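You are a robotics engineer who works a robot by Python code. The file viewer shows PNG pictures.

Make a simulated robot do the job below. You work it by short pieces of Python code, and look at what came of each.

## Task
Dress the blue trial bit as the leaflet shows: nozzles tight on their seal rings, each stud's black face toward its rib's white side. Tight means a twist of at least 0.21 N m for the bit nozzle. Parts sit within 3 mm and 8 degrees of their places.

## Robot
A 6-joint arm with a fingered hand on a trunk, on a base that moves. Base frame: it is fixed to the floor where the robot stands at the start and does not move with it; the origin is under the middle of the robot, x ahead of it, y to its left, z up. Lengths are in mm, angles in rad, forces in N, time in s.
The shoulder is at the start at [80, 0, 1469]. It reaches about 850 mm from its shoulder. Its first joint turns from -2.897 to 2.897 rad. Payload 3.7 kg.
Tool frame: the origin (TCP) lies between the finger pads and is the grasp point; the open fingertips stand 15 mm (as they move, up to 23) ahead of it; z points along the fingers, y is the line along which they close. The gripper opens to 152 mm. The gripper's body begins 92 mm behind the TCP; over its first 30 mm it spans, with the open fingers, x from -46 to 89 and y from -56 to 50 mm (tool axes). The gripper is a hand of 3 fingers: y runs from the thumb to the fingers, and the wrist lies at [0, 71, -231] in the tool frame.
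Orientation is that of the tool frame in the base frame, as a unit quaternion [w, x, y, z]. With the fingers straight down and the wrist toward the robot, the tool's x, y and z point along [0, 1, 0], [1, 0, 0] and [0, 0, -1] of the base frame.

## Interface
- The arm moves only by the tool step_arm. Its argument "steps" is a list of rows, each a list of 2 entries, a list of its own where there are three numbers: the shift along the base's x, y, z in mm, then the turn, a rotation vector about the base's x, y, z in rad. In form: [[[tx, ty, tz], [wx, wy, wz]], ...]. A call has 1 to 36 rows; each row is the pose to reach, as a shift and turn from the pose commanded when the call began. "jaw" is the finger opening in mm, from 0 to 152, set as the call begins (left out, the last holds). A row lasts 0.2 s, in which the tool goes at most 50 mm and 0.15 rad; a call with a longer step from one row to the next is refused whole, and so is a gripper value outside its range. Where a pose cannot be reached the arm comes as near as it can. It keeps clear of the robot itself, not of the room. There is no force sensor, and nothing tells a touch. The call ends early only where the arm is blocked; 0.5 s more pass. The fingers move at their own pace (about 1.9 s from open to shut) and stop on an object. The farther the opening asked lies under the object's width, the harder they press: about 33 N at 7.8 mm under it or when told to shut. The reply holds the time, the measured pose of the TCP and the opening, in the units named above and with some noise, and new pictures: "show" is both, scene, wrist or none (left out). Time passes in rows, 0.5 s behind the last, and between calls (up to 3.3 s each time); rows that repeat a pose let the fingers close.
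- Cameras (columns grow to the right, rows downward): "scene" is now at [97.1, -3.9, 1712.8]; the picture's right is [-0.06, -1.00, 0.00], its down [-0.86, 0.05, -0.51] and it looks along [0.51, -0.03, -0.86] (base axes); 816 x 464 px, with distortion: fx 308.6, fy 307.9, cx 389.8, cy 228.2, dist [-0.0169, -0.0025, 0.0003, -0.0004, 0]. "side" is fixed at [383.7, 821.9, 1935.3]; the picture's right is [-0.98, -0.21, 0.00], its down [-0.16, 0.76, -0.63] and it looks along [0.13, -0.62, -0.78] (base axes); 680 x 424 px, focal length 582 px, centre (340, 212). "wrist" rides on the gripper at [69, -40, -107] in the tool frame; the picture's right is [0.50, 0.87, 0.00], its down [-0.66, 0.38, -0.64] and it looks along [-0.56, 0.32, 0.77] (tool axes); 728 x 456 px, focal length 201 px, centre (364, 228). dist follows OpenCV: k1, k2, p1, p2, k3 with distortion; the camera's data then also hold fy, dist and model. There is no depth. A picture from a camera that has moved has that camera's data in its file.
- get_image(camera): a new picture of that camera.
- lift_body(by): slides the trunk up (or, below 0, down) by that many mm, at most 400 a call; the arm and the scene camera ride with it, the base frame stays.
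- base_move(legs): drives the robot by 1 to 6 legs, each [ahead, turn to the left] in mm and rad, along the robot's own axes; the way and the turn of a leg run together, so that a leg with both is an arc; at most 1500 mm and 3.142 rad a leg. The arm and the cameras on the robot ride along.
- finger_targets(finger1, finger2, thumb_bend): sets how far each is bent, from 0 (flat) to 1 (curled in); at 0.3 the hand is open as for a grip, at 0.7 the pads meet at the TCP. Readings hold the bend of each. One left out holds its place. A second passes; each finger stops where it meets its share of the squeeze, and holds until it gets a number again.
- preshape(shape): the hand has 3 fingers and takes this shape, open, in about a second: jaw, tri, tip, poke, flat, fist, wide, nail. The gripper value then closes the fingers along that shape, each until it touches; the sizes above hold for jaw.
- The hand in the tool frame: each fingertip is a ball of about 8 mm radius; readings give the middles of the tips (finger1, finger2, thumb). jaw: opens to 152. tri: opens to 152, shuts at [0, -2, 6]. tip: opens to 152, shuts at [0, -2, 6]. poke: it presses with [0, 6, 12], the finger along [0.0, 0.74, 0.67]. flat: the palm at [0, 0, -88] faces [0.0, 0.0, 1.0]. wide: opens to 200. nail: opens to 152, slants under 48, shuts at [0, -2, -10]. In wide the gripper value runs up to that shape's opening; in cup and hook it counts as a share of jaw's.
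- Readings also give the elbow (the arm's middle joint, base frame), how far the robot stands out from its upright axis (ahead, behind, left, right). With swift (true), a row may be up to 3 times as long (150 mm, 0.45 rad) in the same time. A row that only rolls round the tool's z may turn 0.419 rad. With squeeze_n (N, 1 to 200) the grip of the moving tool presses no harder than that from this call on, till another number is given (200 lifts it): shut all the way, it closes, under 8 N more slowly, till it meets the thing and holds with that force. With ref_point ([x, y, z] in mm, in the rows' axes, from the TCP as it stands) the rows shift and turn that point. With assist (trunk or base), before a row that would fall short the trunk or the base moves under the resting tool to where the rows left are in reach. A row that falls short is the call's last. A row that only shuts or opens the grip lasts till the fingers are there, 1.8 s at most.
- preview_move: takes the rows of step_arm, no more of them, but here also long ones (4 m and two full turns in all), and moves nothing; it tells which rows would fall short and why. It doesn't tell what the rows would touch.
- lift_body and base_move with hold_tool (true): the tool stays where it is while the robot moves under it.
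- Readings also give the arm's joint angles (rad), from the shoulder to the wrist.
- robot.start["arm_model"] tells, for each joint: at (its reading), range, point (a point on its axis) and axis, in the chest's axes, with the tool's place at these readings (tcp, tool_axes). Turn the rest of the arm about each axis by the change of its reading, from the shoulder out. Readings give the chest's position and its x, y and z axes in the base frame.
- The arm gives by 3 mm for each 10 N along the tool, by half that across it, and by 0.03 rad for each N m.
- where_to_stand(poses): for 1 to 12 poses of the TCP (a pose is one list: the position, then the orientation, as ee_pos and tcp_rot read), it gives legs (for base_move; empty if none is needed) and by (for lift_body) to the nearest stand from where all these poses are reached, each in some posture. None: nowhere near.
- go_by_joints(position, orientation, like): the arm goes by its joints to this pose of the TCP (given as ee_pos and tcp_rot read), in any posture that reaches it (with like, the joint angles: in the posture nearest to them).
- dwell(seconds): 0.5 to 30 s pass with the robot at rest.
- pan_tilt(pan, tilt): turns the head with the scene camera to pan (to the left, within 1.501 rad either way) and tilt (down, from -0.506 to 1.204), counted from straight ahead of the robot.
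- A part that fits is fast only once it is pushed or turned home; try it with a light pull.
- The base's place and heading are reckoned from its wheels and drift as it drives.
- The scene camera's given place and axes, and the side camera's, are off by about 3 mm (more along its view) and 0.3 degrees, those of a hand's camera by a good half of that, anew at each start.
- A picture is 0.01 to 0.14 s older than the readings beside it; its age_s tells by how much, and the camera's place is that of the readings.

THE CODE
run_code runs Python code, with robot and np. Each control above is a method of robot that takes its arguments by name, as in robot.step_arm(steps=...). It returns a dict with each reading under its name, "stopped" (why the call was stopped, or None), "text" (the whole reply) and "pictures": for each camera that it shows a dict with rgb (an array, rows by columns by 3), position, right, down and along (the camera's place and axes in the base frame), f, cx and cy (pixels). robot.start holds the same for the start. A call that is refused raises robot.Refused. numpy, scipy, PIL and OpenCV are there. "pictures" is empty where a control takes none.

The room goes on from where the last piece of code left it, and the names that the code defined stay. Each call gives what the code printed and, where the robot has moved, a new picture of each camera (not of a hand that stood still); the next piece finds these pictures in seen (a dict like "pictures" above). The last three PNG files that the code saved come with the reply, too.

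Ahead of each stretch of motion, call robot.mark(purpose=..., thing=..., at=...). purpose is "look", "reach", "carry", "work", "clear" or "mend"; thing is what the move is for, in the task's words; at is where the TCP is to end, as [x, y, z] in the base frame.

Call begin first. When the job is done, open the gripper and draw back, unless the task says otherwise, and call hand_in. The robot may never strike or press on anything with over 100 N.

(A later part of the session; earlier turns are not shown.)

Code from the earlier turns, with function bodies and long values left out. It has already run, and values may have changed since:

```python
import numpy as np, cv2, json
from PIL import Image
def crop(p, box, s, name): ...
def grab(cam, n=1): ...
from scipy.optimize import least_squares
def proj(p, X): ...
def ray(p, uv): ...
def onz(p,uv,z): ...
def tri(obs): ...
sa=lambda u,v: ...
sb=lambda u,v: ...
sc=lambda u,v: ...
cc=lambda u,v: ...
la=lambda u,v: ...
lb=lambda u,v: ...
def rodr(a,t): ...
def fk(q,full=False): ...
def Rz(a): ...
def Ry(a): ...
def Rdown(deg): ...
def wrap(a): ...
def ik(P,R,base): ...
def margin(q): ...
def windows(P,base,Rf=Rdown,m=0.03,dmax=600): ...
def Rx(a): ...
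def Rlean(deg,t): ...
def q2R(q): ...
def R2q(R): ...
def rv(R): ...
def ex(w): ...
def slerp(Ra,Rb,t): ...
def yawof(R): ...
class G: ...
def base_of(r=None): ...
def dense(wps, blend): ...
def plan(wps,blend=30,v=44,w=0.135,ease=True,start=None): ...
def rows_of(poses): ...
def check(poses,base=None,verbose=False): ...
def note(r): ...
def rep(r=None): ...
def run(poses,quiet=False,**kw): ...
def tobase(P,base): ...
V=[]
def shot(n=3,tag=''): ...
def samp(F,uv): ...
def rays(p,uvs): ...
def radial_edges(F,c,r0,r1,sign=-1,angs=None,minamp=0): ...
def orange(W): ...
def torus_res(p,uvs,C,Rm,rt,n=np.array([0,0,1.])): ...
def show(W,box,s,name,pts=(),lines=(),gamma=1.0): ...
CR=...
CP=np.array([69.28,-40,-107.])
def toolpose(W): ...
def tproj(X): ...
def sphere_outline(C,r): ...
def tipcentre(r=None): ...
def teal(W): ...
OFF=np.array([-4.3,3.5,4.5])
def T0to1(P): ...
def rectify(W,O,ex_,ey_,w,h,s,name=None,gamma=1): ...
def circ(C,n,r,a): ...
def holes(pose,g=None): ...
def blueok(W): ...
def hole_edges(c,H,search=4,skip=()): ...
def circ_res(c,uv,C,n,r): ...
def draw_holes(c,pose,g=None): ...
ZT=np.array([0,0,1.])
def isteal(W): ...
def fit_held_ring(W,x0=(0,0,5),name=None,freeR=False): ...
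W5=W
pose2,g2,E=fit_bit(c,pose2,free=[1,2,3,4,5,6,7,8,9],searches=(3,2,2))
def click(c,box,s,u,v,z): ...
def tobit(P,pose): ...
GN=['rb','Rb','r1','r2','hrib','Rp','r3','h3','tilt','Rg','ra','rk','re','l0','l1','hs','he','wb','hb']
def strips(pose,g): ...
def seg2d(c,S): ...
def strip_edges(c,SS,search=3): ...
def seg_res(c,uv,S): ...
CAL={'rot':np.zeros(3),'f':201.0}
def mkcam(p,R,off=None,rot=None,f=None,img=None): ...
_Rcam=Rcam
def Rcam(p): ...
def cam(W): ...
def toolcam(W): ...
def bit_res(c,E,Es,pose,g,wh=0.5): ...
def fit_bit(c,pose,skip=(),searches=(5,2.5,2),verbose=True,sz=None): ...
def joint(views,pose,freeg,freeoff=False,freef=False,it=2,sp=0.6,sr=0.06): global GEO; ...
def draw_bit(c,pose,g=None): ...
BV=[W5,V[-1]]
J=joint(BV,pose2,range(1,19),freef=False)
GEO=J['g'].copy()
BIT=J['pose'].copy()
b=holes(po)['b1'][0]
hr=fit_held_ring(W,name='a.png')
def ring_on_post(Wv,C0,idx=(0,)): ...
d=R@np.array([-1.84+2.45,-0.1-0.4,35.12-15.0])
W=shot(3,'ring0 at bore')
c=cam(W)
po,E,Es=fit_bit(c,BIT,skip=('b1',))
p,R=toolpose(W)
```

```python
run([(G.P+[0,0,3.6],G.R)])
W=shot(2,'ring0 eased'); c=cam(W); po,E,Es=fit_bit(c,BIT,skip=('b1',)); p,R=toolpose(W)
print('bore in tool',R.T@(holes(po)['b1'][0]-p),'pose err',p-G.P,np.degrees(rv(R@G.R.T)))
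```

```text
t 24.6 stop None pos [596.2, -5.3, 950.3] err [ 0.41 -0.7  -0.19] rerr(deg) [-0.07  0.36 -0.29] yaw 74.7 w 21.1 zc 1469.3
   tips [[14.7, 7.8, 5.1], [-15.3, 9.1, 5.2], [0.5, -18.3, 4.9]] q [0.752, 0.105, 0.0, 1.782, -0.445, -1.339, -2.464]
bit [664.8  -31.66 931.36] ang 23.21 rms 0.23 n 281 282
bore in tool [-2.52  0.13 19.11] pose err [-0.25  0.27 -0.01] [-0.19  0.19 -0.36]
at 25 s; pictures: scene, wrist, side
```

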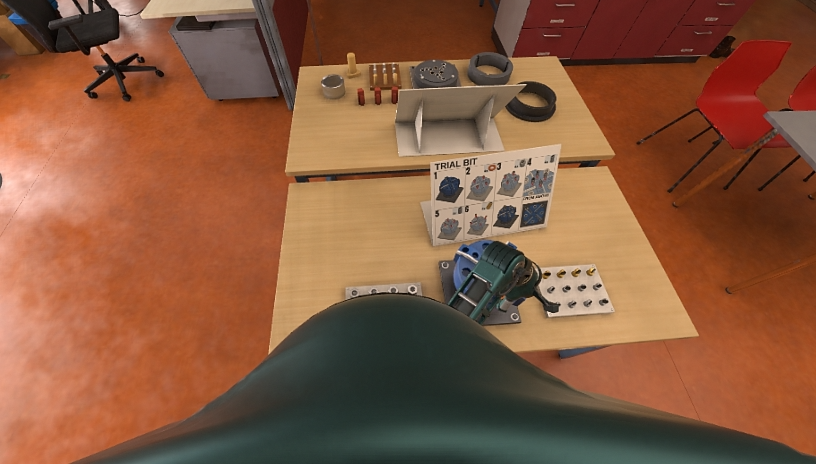

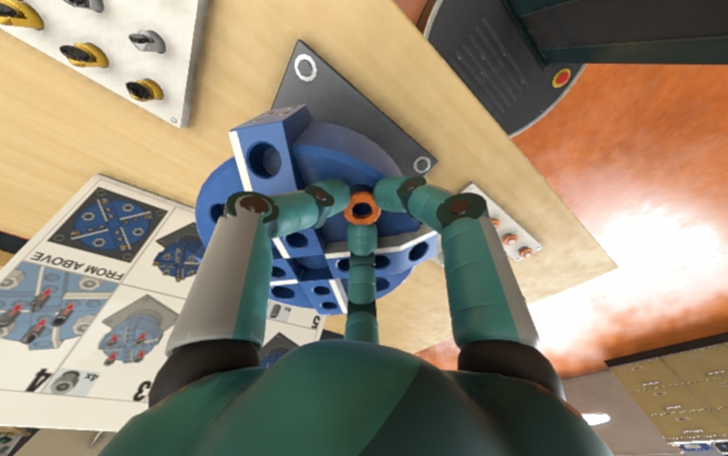

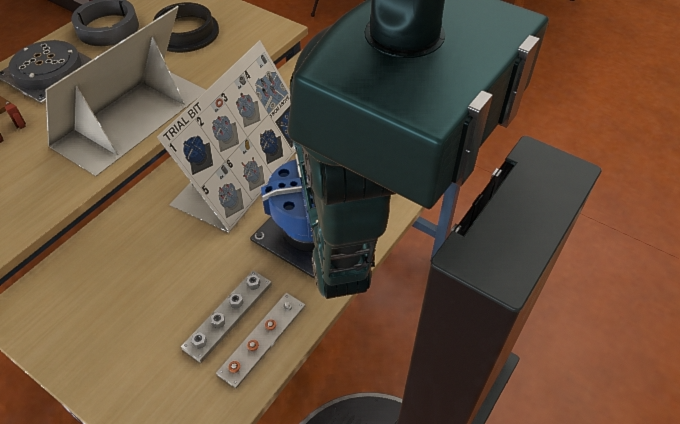

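```python
robot.mark(purpose='clear', thing='seal ring', at=[596,-5,950])
run([(G.P,G.R)],jaw=29)
W=shot(3,'ring0 released'); c=cam(W); po,E,Es=fit_bit(c,BIT,skip=('b1',)); p,R=toolpose(W)
print('bore in tool',R.T@(holes(po)['b1'][0]-p),'pose err',p-G.P,np.degrees(rv(R@G.R.T)))
show(c,(310,160,420,260),9,'a.png',lines=draw_bit(c,po),gamma=0.7)
```

```text
t 25.9 stop None pos [596.1, -5.8, 951.1] err [ 0.31 -1.2   0.61] rerr(deg) [-0.07  0.36 -0.29] yaw 74.7 w 27.5 zc 1469.4
   tips [[18.5, 11.0, 6.6], [-17.1, 9.9, 4.9], [0.3, -20.7, 5.5]] q [0.754, 0.105, 0.0, 1.784, -0.443, -1.339, -2.466]
bit [664.02 -31.7  931.29] ang 23.40 rms 0.23 n 282 292
bore in tool [-3.25  0.13 19.67] pose err [-1.74  0.18  0.5 ] [-0.14  0.42 -0.2 ]
at 26 s; pictures: scene, wrist, side, a.png
```

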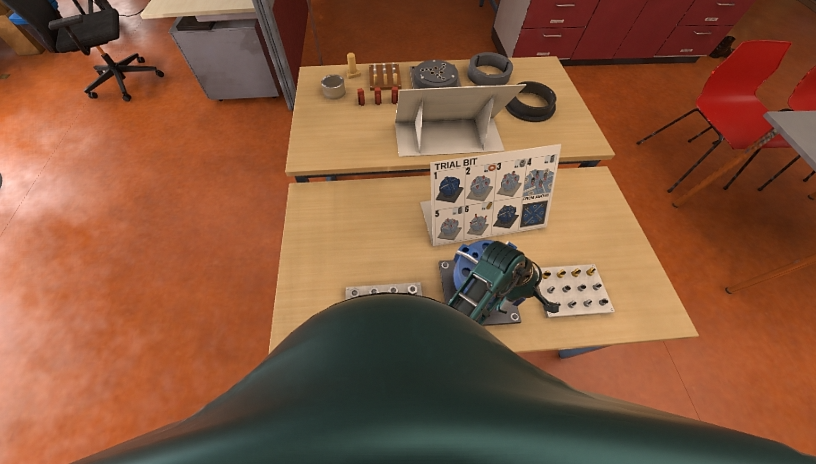

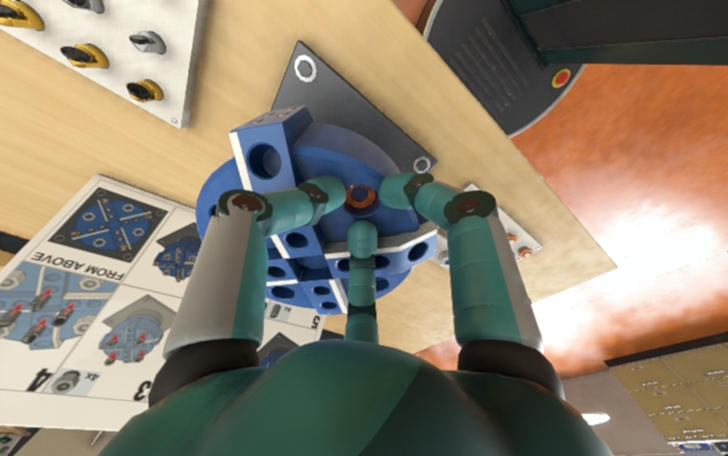

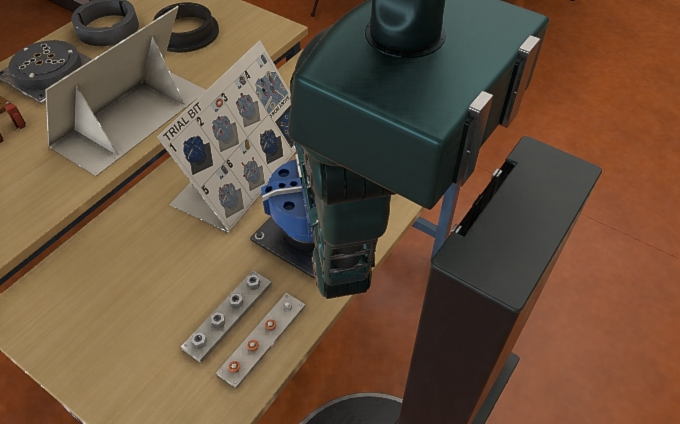

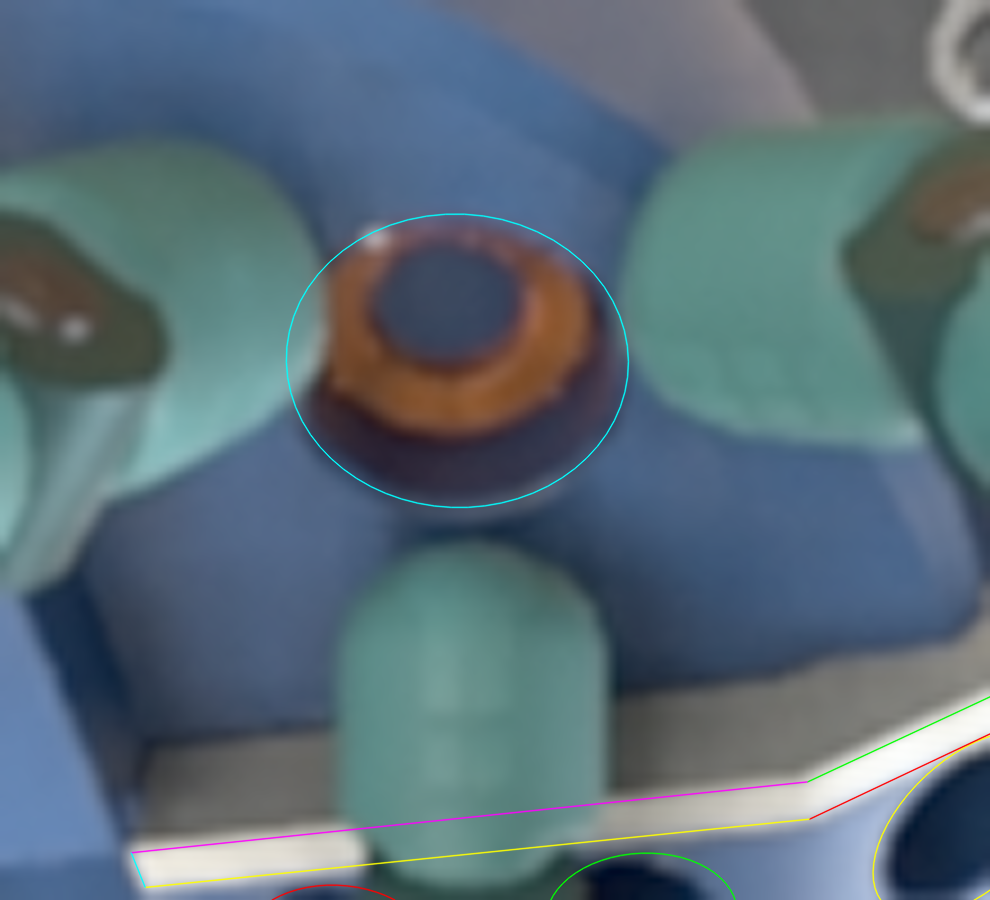

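```python
BV+= [V[-3],V[-2],V[-1]]
for Wv in BV[2:]: Wv['skip']=('b1',)
OFF=np.array([-2.8,3.0,1.5])
J=joint(BV,BIT+[-1.3,0,3,0],range(1,19))
GEO=J['g'].copy(); BIT=J['pose'].copy(); CAL['rot']=J['rot']*0.8
RDIR=np.array([np.cos(np.radians(68.25)),np.sin(np.radians(68.25)),0])
RING0=np.array([658.0,197.4,781.8])   # in commanded coordinates
def meas_ring(Wv,C0,zfix=None):
    c=cam(Wv); F=np.clip(orange(Wv),0,None); ce=proj(c,C0)[0]; rp=12*201/((C0-c['position'])@c['along']); T=isteal(Wv); Z=np.array([0,0,1.])
    e=radial_edges(F,ce,rp*0.62,rp*1.35,minamp=15); d=e-ce; d/=np.linalg.norm(d,axis=1,keepdims=True); e=e[np.maximum(samp(T,e+2.5*d),samp(T,e+1.5*d))<0.1]
    s=least_squares(lambda x:np.r_[np.minimum(circ_res(c,e,x+Z*1.5,Z,12),circ_res(c,e,x-Z*1.5,Z,12))+0.05,(x[2]-C0[2])*1.0],C0,loss='soft_l1',f_scale=0.3)
    p,R=toolpose(Wv); return R.T@(s.x-p), s.x
def go_ring(i,yaw=85):
    T=RING0+60*i*RDIR+[0,0,7.0]; robot.mark(purpose='reach', thing='seal ring', at=T.round().tolist())
    P=G.P.copy(); y0=yawof(G.R)
    ps=plan([(np.array([P[0],P[1],992]),G.R,25),(np.array([T[0],T[1]-15,985]),Rdown(yaw)),(T+[0,0,45],Rdown(yaw)),(T,Rdown(yaw),16)],blend=[22,70,20,0])
    m=check(ps); print(len(ps),m); assert m>0.03
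    # the fingers stay narrow till they have left the ribs
    run(ps,jaw=38)
    Wv=shot(3,'around ring %d'%i); t,wd=meas_ring(Wv,RING0+60*i*RDIR-[0,0,1.5]); print('ring in tool',t,wd)
    show(Wv,(310,160,420,260),6,'a.png'); return t
P=G.P.copy()
T=RING0+60*RDIR+[0,0,7.0]
ps=plan([(np.array([P[0],P[1],992]),G.R,25),(np.array([T[0],T[1]-15,985]),Rdown(85)),(T+[0,0,45],Rdown(85)),(T,Rdown(85),16)],blend=[22,70,20,0]); check(ps,verbose=True)
```

```text
pose [663.02 -32.18 933.94] 23.399036420889633 off [-2.8  3.   1.5] rot [-0.16  0.09  0.08] f 201.00000479265844 rms 0.1684015465724315
{'rb': 72.0, 'Rb': 13.57, 'r1': 31.78, 'r2': 59.64, 'hrib': 14.24, 'Rp': 8.92, 'r3': 90.65, 'h3': 7.35, 'tilt': 24.7, 'Rg': 10.84, 'ra': 16.9, 'rk': 75.06, 're': 106.56, 'l0': 11.59, 'l1': 16.06, 'hs': 15.18, 'he': 0.37, 'wb': 0.61, 'hb': -0.88}
[[ 0.48 -0.06  0.34 -0.   -0.01 -0.01]
 [ 0.48  0.98  0.12  0.   -0.01  0.01]
 [-1.46 -0.41 -0.16 -0.01  0.02  0.  ]
 [-0.13 -0.36 -0.16 -0.01  0.04  0.04]
 [ 0.63 -0.15 -0.14  0.01 -0.03 -0.04]]
[595.79  -4.6  962.7 ] 75 [ 0.76  0.11  0.    1.82 -0.43 -1.38 -2.49] 0.51
[598.2    2.3  988.07] 75 [ 0.74  0.11  0.    1.92 -0.43 -1.47 -2.52] 0.48
[611.67  41.04 990.68] 77 [ 0.65  0.03  0.    2.02 -0.46 -1.52 -2.48] 0.49
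[625.79  81.63 989.51] 79 [ 0.53 -0.04  0.    2.11 -0.51 -1.56 -2.42] 0.45
[639.91 122.22 988.34] 80 [ 0.39 -0.11  0.    2.17 -0.56 -1.61 -2.33] 0.39
[654.03 162.81 987.17] 82 [ 0.22 -0.16  0.    2.22 -0.61 -1.67 -2.22] 0.34
[667.79 202.84 981.14] 84 [ 0.04 -0.2   0.    2.22 -0.67 -1.73 -2.1 ] 0.28
[677.66 233.79 954.34] 85 [-0.11 -0.23  0.    2.15 -0.69 -1.72 -1.93] 0.29
[680.23 245.24 913.36] 85 [-0.16 -0.25  0.    2.   -0.69 -1.63 -1.79] 0.38
[680.23 249.48 870.58] 85 [-0.18 -0.25  0.    1.84 -0.69 -1.52 -1.68] 0.49
[680.23 252.69 832.69] 85 [-0.2  -0.23  0.    1.68 -0.7  -1.42 -1.57] 0.59
[680.23 253.13 812.25] 85 [-0.2  -0.21  0.    1.59 -0.71 -1.36 -1.52] 0.65
[680.23 253.13 796.62] 85 [-0.2  -0.19  0.    1.51 -0.72 -1.31 -1.48] 0.7
[680.23 253.13 788.8 ] 85 [-0.2  -0.18  0.    1.47 -0.73 -1.29 -1.46] 0.72
at 26 s; pictures: none, as the robot has not moved
```

```python
def go_ring(i,yaw=85,pre=0,jaw=None):
    C=RING0+60*i*RDIR; T=C+[0,0,7.0]; robot.mark(purpose='reach', thing='seal ring', at=T.round().tolist())
    P=G.P.copy()
    ps=plan([(np.array([P[0],P[1],992]),G.R,25),(np.array([T[0],T[1]-15,985]),Rdown(yaw)),(T+[0,0,28],Rdown(yaw))],blend=[22,70,0])
    m=check(ps); print(len(ps),m); assert m>0.03
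    run(ps,**({'jaw':jaw} if jaw else {}))
    Wv=shot(3,'over ring %d'%i); t,wd=meas_ring(Wv,C-[0,0,1.5]); print('ring in tool',t,wd)
    show(Wv,(310,150,420,250),6,'a.png'); return t
def grip_ring(t,i):
    p,R=toolpose(V[-1]); d=R@(t-np.array([0,0,7.0]))
    run(plan([(G.P+d,G.R)],v=13),jaw=35)
    Wv=shot(2,'around ring %d'%i); t,wd=meas_ring(Wv,p+R@t); print('ring in tool',t,wd)
    run([(G.P,G.R)],jaw=0,squeeze_n=8)
    Wv=shot(3,'grip ring %d'%i); print(tipcentre()); 
    Image.fromarray(np.hstack([show(V[-2],(325,170,400,245),8,None),show(V[-1],(325,170,400,245),8,None)])).save('b.png'); return t
t=go_ring(1)
if np.hypot(t[0],t[1])<4 and 30<t[2]<40: t1=grip_ring(t,1)
```

```text
12 0.27800206279687045
t 28.8 stop None pos [681.0, 250.5, 819.1] err [ 0.77 -2.63  2.3 ] rerr(deg) [-0.45  0.25 -0.27] yaw 84.7 w 28.9 zc 1469.4
   tips [[20.1, 10.4, 6.0], [-20.1, 12.2, 5.7], [0.0, -21.6, 6.3]] q [-0.197, -0.211, 0.0, 1.611, -0.719, -1.381, -1.532]
ring in tool [ 0.5   0.59 38.53] [680.33 252.51 780.45]
t 29.9 stop None pos [680.5, 252.0, 786.3] err [ 0.85 -1.49  1.04] rerr(deg) [-0.34  0.13 -0.27] yaw 84.7 w 34.4 zc 1468.3
   tips [[22.6, 13.1, 5.8], [-22.0, 12.9, 6.7], [-0.3, -25.9, 6.0]] q [-0.197, -0.18, 0.0, 1.45, -0.738, -1.285, -1.443]
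ring in tool [-0.5  -0.48  4.8 ] [680.26 252.77 779.8 ]
t 31.1 stop None pos [679.3, 252.4, 784.8] err [-0.35 -1.09 -0.46] rerr(deg) [-0.34  0.13 -0.27] yaw 84.7 w 21.8 zc 1468.2
   tips [[16.2, 9.1, 6.1], [-14.5, 9.2, 6.1], [-0.8, -17.9, 5.3]] q [-0.197, -0.18, 0.0, 1.449, -0.738, -1.283, -1.442]
(array([ 0.82, -0.07,  5.83]), np.float64(17.905302270855813))
at 31 s; pictures: scene, wrist, side, a.png, b.png
```

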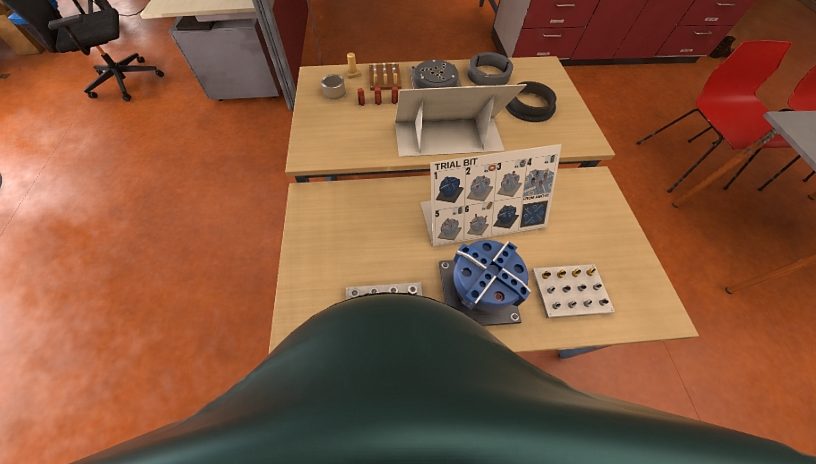

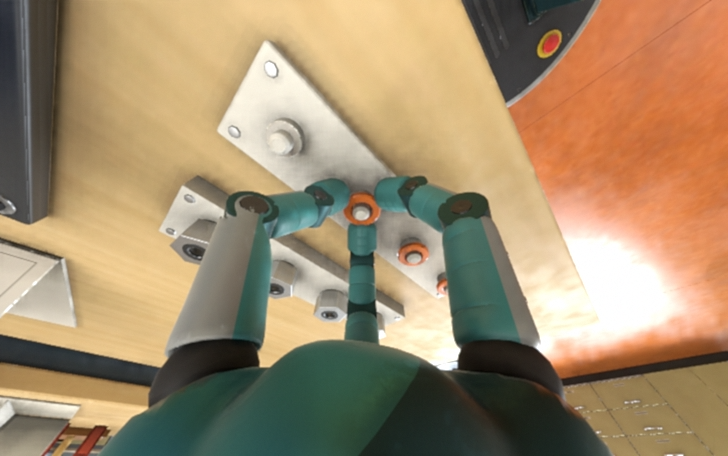

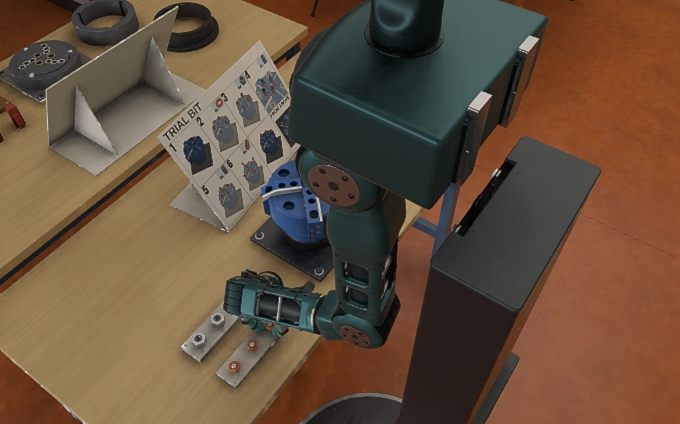

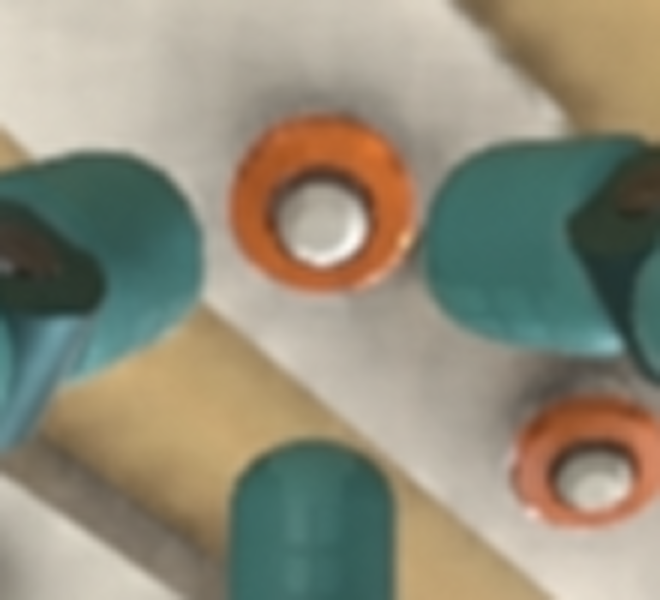

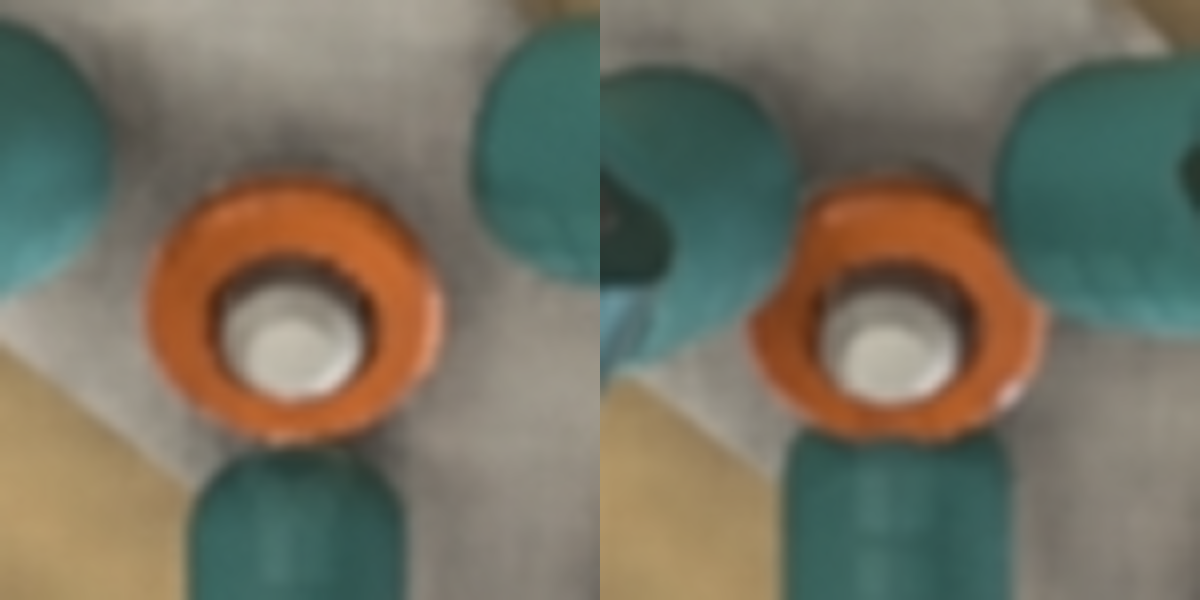

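```python
def held_ring(W,z):
    c=toolcam(W); F=np.clip(orange(W),0,None); x0=np.array([0,0,z]); ce=proj(c,x0)[0]
    Eo=radial_edges(F,ce,12,22,minamp=15,angs=np.arange(0,360,4)); Ei=radial_edges(F,ce,3.5,13,sign=1,minamp=15,angs=np.arange(0,360,6))
    T=isteal(W); d=Eo-ce; d/=np.linalg.norm(d,axis=1,keepdims=True)
    Eo=Eo[((np.maximum(samp(T,Eo+2.5*d),samp(T,Eo+1.5*d))<0.1)|(d[:,1]>0.6))&(d[:,1]<0.92)]
    def res(x):
        n=ZT; C=np.array([x[0],x[1],z]); t=2.6
        o=np.minimum(circ_res(c,Eo,C-n*t/2,n,x[2]),circ_res(c,Eo,C+n*t/2,n,x[2])); i=np.maximum(circ_res(c,Ei,C-n*t/2,n,x[3]),circ_res(c,Ei,C+n*t/2,n,x[3]))
        return np.r_[o,0.5*i]
    s=least_squares(res,[0,0,12,7],loss='soft_l1',f_scale=0.25); print('held ring',s.x,'rms %.2f'%np.sqrt(np.mean(s.fun**2))); return np.array([s.x[0],s.x[1],z])
FILLED={'b1'}
def see_hole(k,tag,skip=(),n=3):
    Wv=shot(n,tag); c=cam(Wv); Wv['skip']=tuple(FILLED)+tuple(skip); po,E,Es=fit_bit(c,BIT,skip=Wv['skip']); p,R=toolpose(Wv); Wv['bit']=po
    t=R.T@(holes(po)[k][0]-p); print(tag,k,'in tool',t,'| pose err',p-G.P,np.degrees(rv(R@G.R.T))); return t,Wv,po
def carry_ring(k,yaw,zr):
    B=holes(BIT)[k][0]; T=B+[0,0,17.0]; robot.mark(purpose='carry', thing='seal ring', at=T.round().tolist())
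    P=G.P.copy(); y0=yawof(G.R)
    ps=plan([(P+[0,0,14],G.R,8),(np.array([P[0],P[1]-12,990]),Rdown(y0)),(np.array([T[0],T[1],992]),Rdown(yaw)),(T+[0,0,14],Rdown(yaw),14)],blend=[0,55,25,0])
    m=check(ps); print(len(ps),m); assert m>0.03
    run(ps); t,Wv,po=see_hole(k,'ring over '+k,(k,)); h_=held_ring(Wv,zr); BV.append(Wv)
    show(Wv,(270,130,460,290),5,'a.png',lines=draw_bit(cam(Wv),po),gamma=0.75); return t,h_
def lower_ring(k,t,h_,zface=17.0):
    p,R=toolpose(V[-1]); d=R@np.array([t[0]-h_[0],t[1]-h_[1],t[2]-zface])
    run(plan([(G.P+d,G.R)],v=6))
    t,Wv,po=see_hole(k,'ring at '+k,(k,)); h_=held_ring(Wv,h_[2]); print('misalignment',t[:2]-h_[:2]); return t,h_
print(held_ring(BV[1],4.3))
t,h_=carry_ring('b0',68,4.6)
if np.linalg.norm(t[:2]-h_[:2])<4: t,h_=lower_ring('b0',t,h_)
```

```text
held ring [-0.62 -0.3  12.31  6.7 ] rms 0.28
[-0.62 -0.3   4.3 ]
13 0.21062479562776093
t 34.2 stop None pos [690.1, 34.9, 964.6] err [ 0.57  0.14 -0.34] rerr(deg) [-0.41  0.31 -0.15] yaw 67.9 w 22.5 zc 1468.2
   tips [[16.2, 9.1, 6.1], [-14.5, 9.2, 6.1], [-0.3, -17.1, 4.6]] q [0.449, 0.185, 0.0, 1.73, -0.625, -1.566, -2.129]
bit [663.26 -32.22 933.98] ang 23.32 rms 0.32 n 200 576
ring over b0 b0 in tool [-1.1   0.76 30.45] | pose err [-0.88 -0.23 -0.5 ] [-0.26  0.16 -0.09]
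held ring [-1.07  0.34 12.1   6.93] rms 0.30
t 35.2 stop None pos [690.3, 34.4, 950.2] err [ 0.63 -0.67 -1.29] rerr(deg) [-0.2   0.16 -0.15] yaw 67.9 w 22.5 zc 1468.2
   tips [[16.2, 9.1, 6.1], [-14.5, 9.2, 6.1], [-0.3, -17.1, 4.6]] q [0.449, 0.178, 0.0, 1.688, -0.625, -1.525, -2.101]
bit [663.96 -31.36 934.15] ang 23.34 rms 0.33 n 200 608
ring at b0 b0 in tool [-0.95  1.01 17.11] | pose err [-0.34 -0.02 -0.23] [-0.22  0.21 -0.05]
held ring [-1.11  0.56 12.3   6.87] rms 0.39
misalignment [0.16 0.44]
at 35 s; pictures: scene, wrist, side, a.png
```

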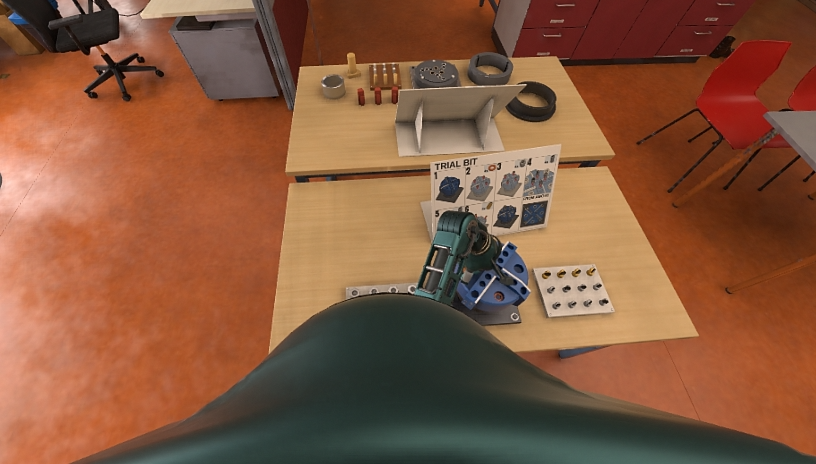

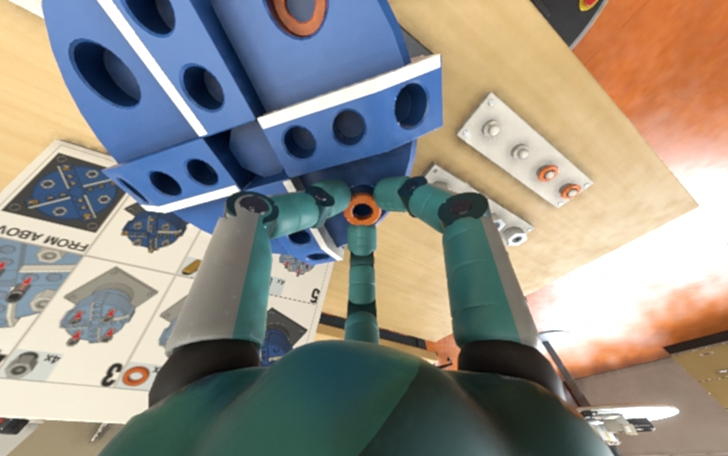

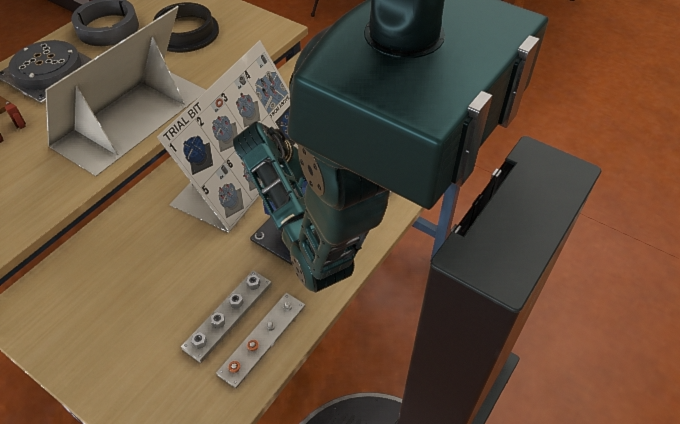

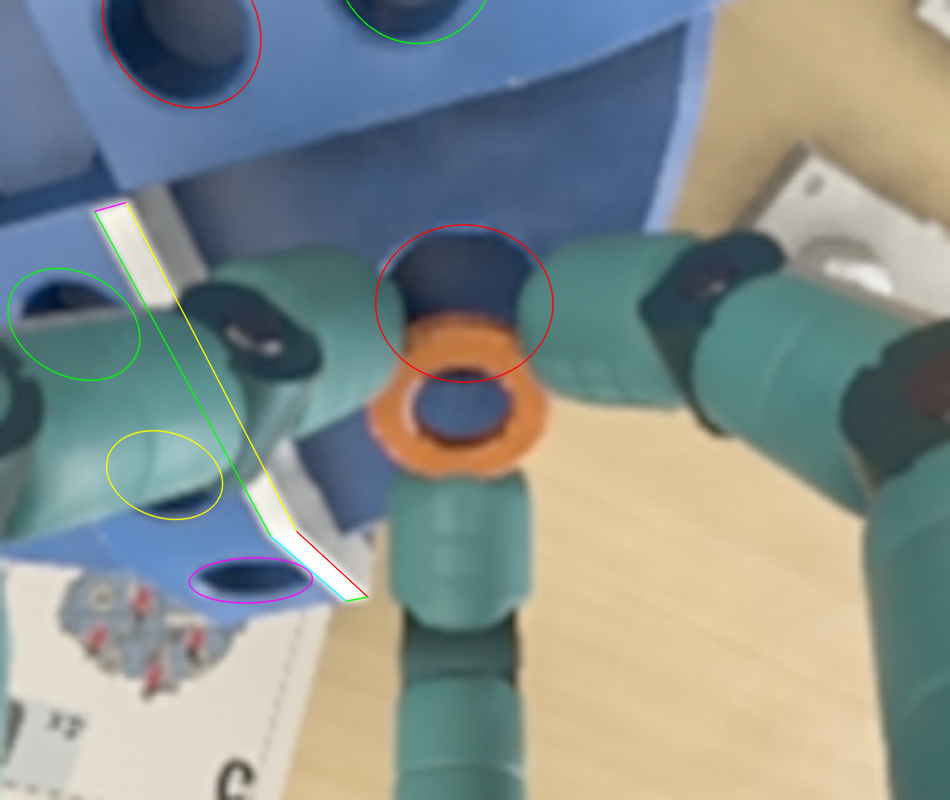

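```python
def release_ring(k):
    robot.mark(purpose='clear', thing='seal ring', at=G.P.round().tolist())
    run([(G.P,G.R)],jaw=33); FILLED.add(k)
    Wv=shot(3,'released '+k); a=show(Wv,(320,160,410,240),8,'c.png',gamma=0.7)
    F=orange(Wv); print('orange px in bore',(F[180:212,345:380]>25).sum(),'outside',(F[150:250,320:410]>40).sum()-(F[180:212,345:380]>40).sum())
def grip_ring(t,i):
    # aim in world terms: the arm settles about (0.6,-1,-0.8) from its command over the trays
    p,R=toolpose(V[-1]); wd=p+R@t; lag=p-G.P; lag[2]=-0.6
    T=wd-R@np.array([0,0,6.8])-lag
    run(plan([(T,G.R)],v=13),jaw=35)
    Wv=shot(2,'around ring %d'%i); t,wd=meas_ring(Wv,p+R@t); print('ring in tool',t,wd)
    run([(G.P,G.R)],jaw=0,squeeze_n=8)
    Wv=shot(3,'grip ring %d'%i); print(tipcentre()); 
    Image.fromarray(np.hstack([show(V[-2],(325,170,400,245),8,None),show(V[-1],(325,170,400,245),8,None)])).save('b.png'); return t
BV.append(V[-1])
release_ring('b0')
t=go_ring(2,yaw=95)
if np.hypot(t[0],t[1])<4 and 30<t[2]<42: t1=grip_ring(t,2)
```

```text
t 36.6 stop None pos [690.3, 34.3, 950.3] err [ 0.63 -0.77 -1.19] rerr(deg) [-0.2   0.16 -0.15] yaw 67.9 w 31.9 zc 1468.2
   tips [[21.0, 12.2, 6.3], [-20.5, 12.8, 6.2], [0.6, -24.1, 6.3]] q [0.449, 0.178, 0.0, 1.688, -0.625, -1.527, -2.101]
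orange px in bore 322 outside 1225
12 0.196295389464896
t 39.4 stop None pos [704.9, 308.8, 816.2] err [ 2.43 -0.06 -0.6 ] rerr(deg) [-0.35  0.21  0.04] yaw 95.0 w 31.4 zc 1468.2
   tips [[21.0, 12.2, 6.3], [-20.5, 12.2, 6.6], [0.6, -24.1, 6.3]] q [-0.461, -0.19, 0.0, 1.583, -0.712, -1.431, -1.464]
ring in tool [ 1.29 -0.89 35.47] [701.88 306.78 780.34]
t 40.7 stop None pos [701.8, 306.9, 786.9] err [ 0.63 -0.77 -0.84] rerr(deg) [-0.35  0.21  0.04] yaw 95.0 w 34.0 zc 1468.2
   tips [[22.2, 13.2, 5.8], [-23.7, 12.8, 7.0], [0.5, -25.6, 6.0]] q [-0.456, -0.166, 0.0, 1.445, -0.726, -1.342, -1.393]
ring in tool [-1.24 -0.05  6.81] [702.42 308.83 780.45]
t 41.8 stop None pos [701.6, 306.9, 786.9] err [ 0.43 -0.77 -0.84] rerr(deg) [-0.35  0.21  0.04] yaw 95.0 w 21.2 zc 1468.2
   tips [[15.5, 9.0, 5.0], [-17.0, 9.1, 6.4], [0.1, -18.4, 6.5]] q [-0.456, -0.166, 0.0, 1.445, -0.726, -1.342, -1.393]
(array([-0.78,  0.12,  5.97]), np.float64(18.54169070167239))
at 42 s; pictures: scene, wrist, side, c.png, a.png, b.png
```

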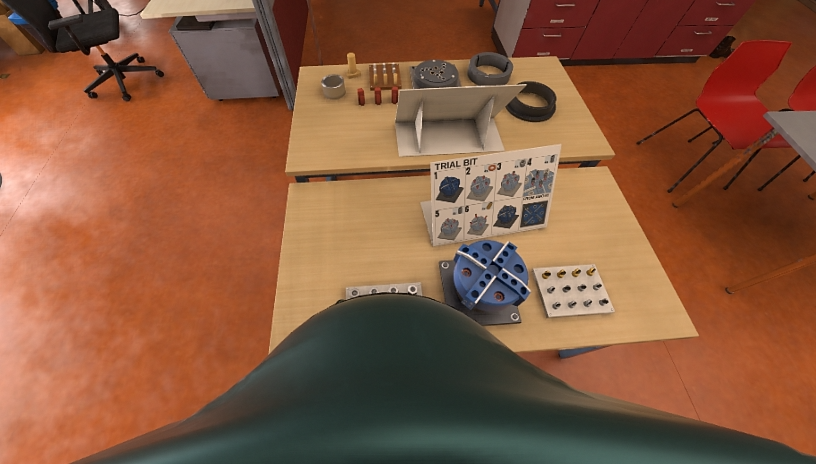

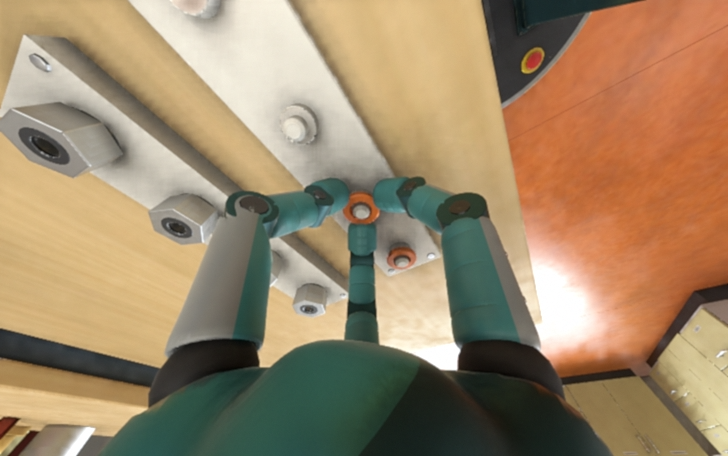

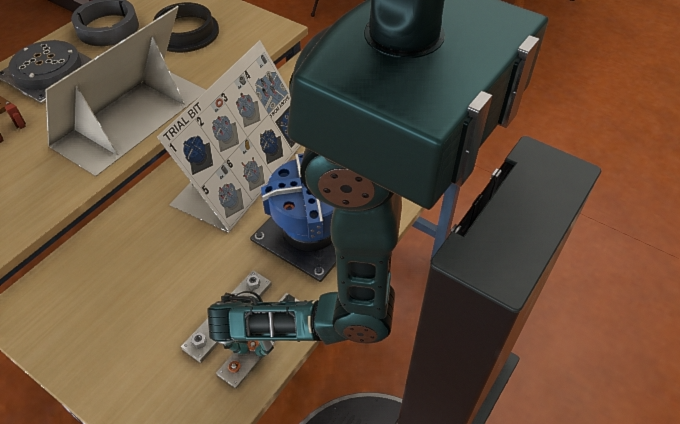

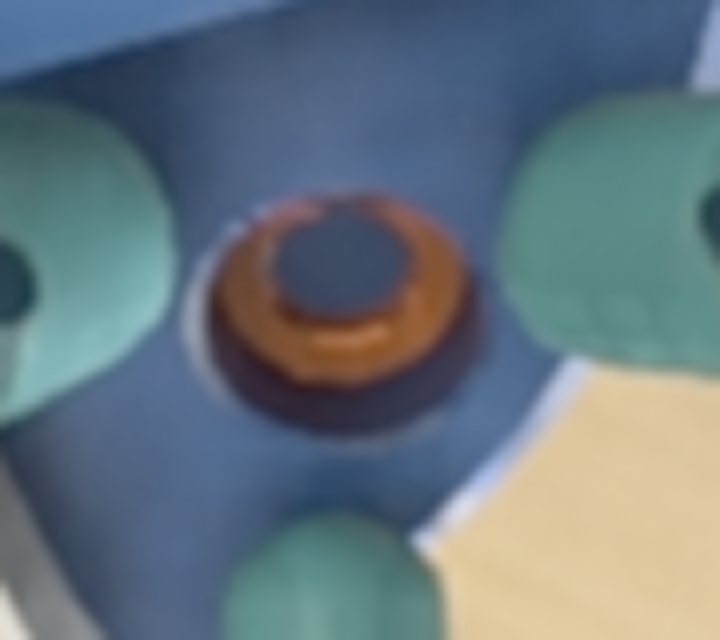

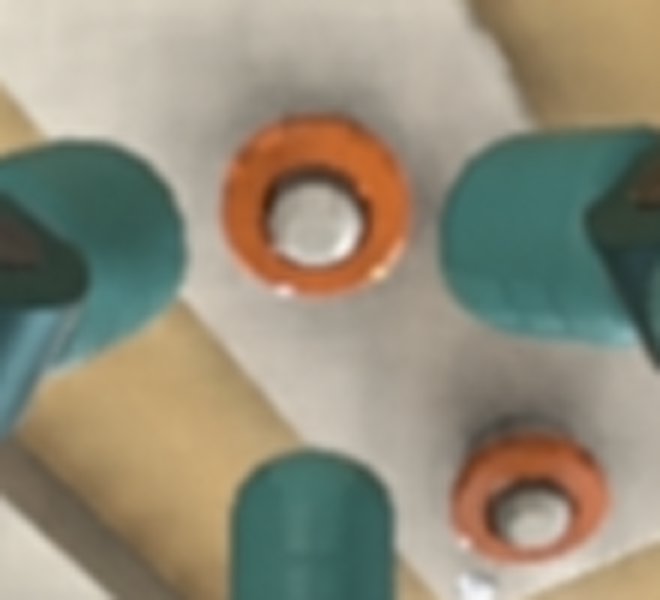

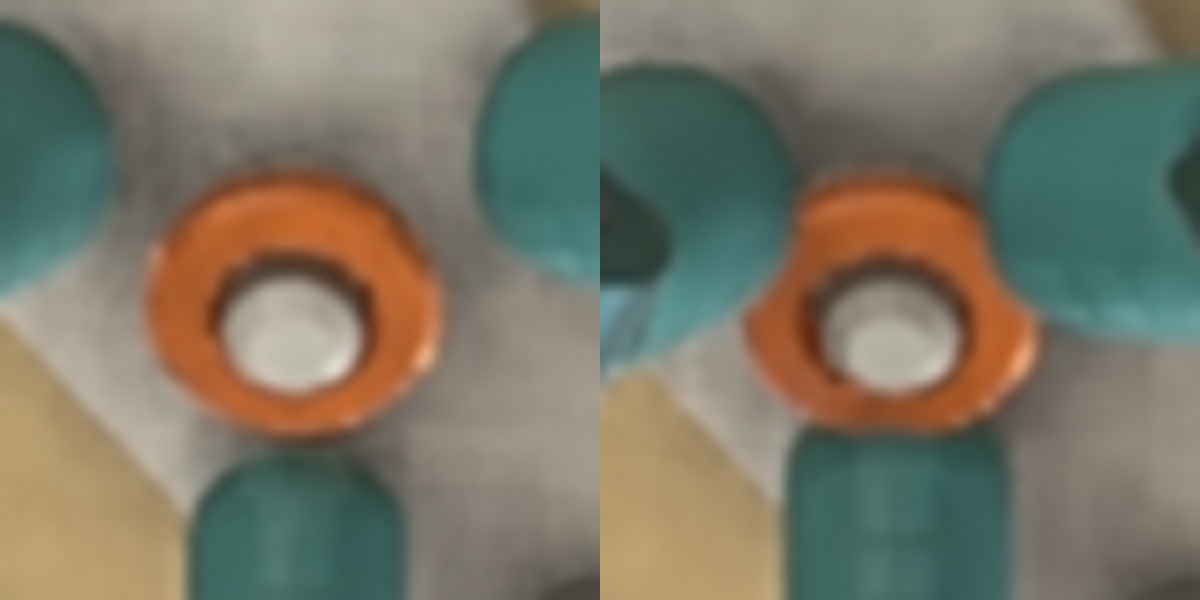

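```python
t,h_=carry_ring('b2',22,6.6)
if np.linalg.norm(t[:2]-h_[:2])<4: t,h_=lower_ring('b2',t,h_)
BV.append(V[-1])
```

```text
18 0.13764134489629365
t 45.9 stop None pos [638.2, -100.2, 963.9] err [ 1.68 -1.07 -1.04] rerr(deg) [ 0.35  0.32 -0.24] yaw 21.8 w 20.4 zc 1468.2
   tips [[14.4, 7.0, 5.5], [-15.3, 9.2, 5.8], [0.1, -18.4, 6.5]] q [0.709, 0.632, 0.0, 0.998, -0.702, -1.684, -1.539]
bit [662.84 -33.   932.77] ang 23.33 rms 0.25 n 220 542
ring over b2 b2 in tool [-0.25 -0.88 30.55] | pose err [ 0.63 -0.37 -1.62] [ 0.28  0.31 -0.25]
held ring [-1.81 -0.24 12.25  6.8 ] rms 0.43
t 47.2 stop None pos [636.0, -98.2, 951.0] err [ 0.74 -0.35 -0.4 ] rerr(deg) [ 0.35  0.32 -0.24] yaw 21.8 w 20.8 zc 1468.2
   tips [[15.9, 9.1, 6.3], [-15.3, 8.8, 6.0], [-0.3, -17.8, 4.7]] q [0.71, 0.628, 0.0, 0.955, -0.7, -1.648, -1.511]
bit [662.55 -32.68 932.64] ang 23.45 rms 0.26 n 217 556
ring at b2 b2 in tool [-1.95  0.41 17.38] | pose err [-0.17 -0.2  -1.37] [ 0.22  0.35 -0.11]
held ring [-2.06  0.29 12.18  6.62] rms 0.39
misalignment [0.1  0.12]
at 47 s; pictures: scene, wrist, side, a.png
```

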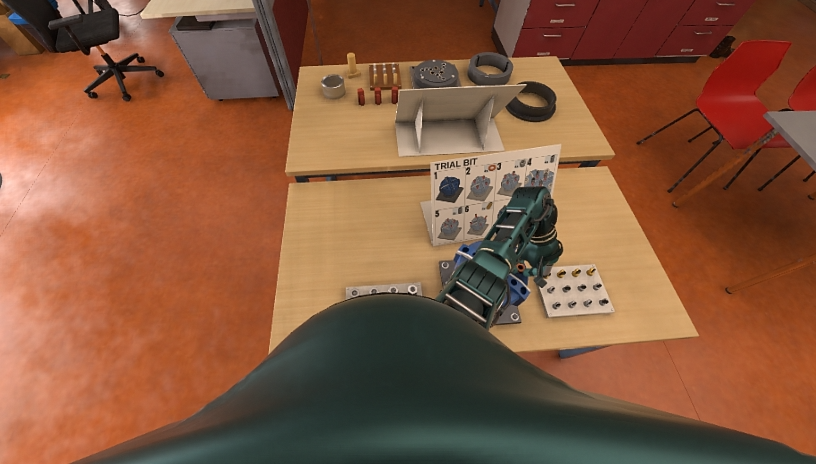

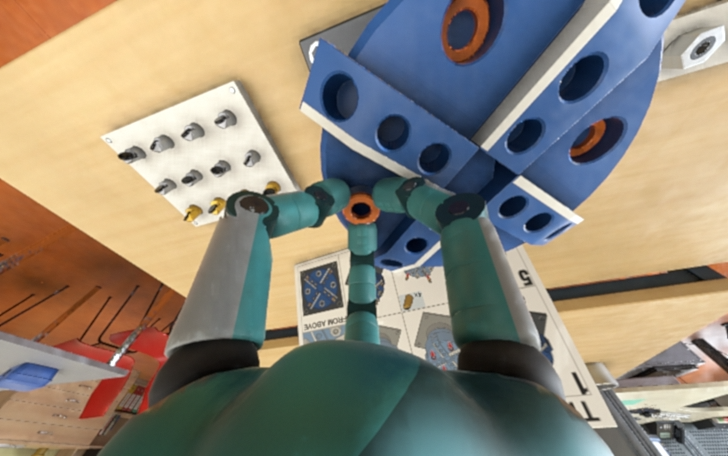

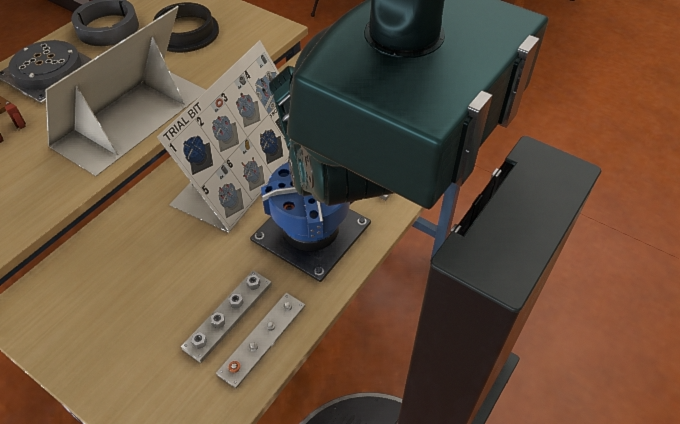

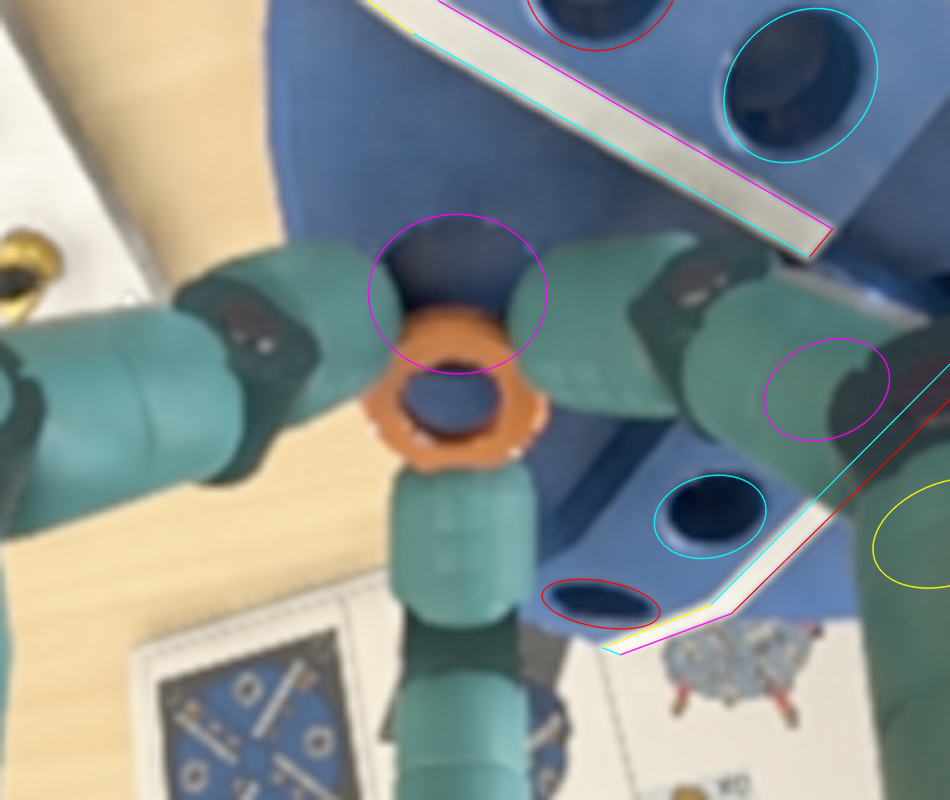

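```python
release_ring('b2')
t=go_ring(3,yaw=110)
if np.hypot(t[0],t[1])<4 and 30<t[2]<42: t1=grip_ring(t,3)
```

```text
t 48.6 stop None pos [637.8, -98.2, 950.7] err [ 2.54 -0.35 -0.7 ] rerr(deg) [ 0.35  0.32 -0.24] yaw 21.8 w 33.1 zc 1468.2
   tips [[20.5, 11.4, 5.1], [-22.0, 10.7, 6.7], [-0.2, -24.9, 6.3]] q [0.709, 0.628, 0.0, 0.956, -0.7, -1.649, -1.511]
orange px in bore 321 outside 918
17 0.1665184960132795
t 52.5 stop None pos [724.3, 364.7, 815.6] err [-0.4   0.11 -1.2 ] rerr(deg) [-0.31  0.41  0.15] yaw 110.1 w 32.9 zc 1468.2
   tips [[21.5, 13.6, 5.7], [-22.0, 10.7, 6.7], [-0.2, -24.9, 6.3]] q [-0.681, -0.157, 0.0, 1.552, -0.712, -1.407, -1.501]
ring in tool [-1.39 -1.22 34.54] [724.95 363.16 779.72]
t 53.6 stop None pos [726.3, 363.2, 787.2] err [ 0.01 -0.59  0.08] rerr(deg) [-0.31  0.41  0.15] yaw 110.1 w 34.1 zc 1468.2
   tips [[21.5, 13.6, 5.7], [-22.1, 13.3, 7.2], [0.2, -25.8, 5.3]] q [-0.675, -0.119, 0.0, 1.4, -0.728, -1.319, -1.431]
ring in tool [1.66 0.03 6.31] [723.8  364.49 779.89]
t 54.7 stop None pos [725.6, 363.4, 786.8] err [-0.69 -0.39 -0.32] rerr(deg) [-0.31  0.41  0.15] yaw 110.1 w 20.1 zc 1468.2
   tips [[16.1, 9.1, 6.2], [-14.2, 8.2, 5.5], [-0.4, -18.6, 6.5]] q [-0.675, -0.119, 0.0, 1.401, -0.728, -1.318, -1.431]
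(array([ 1.23, -0.81,  6.07]), np.float64(17.867369850126188))
at 55 s; pictures: scene, wrist, side, c.png, a.png, b.png
```

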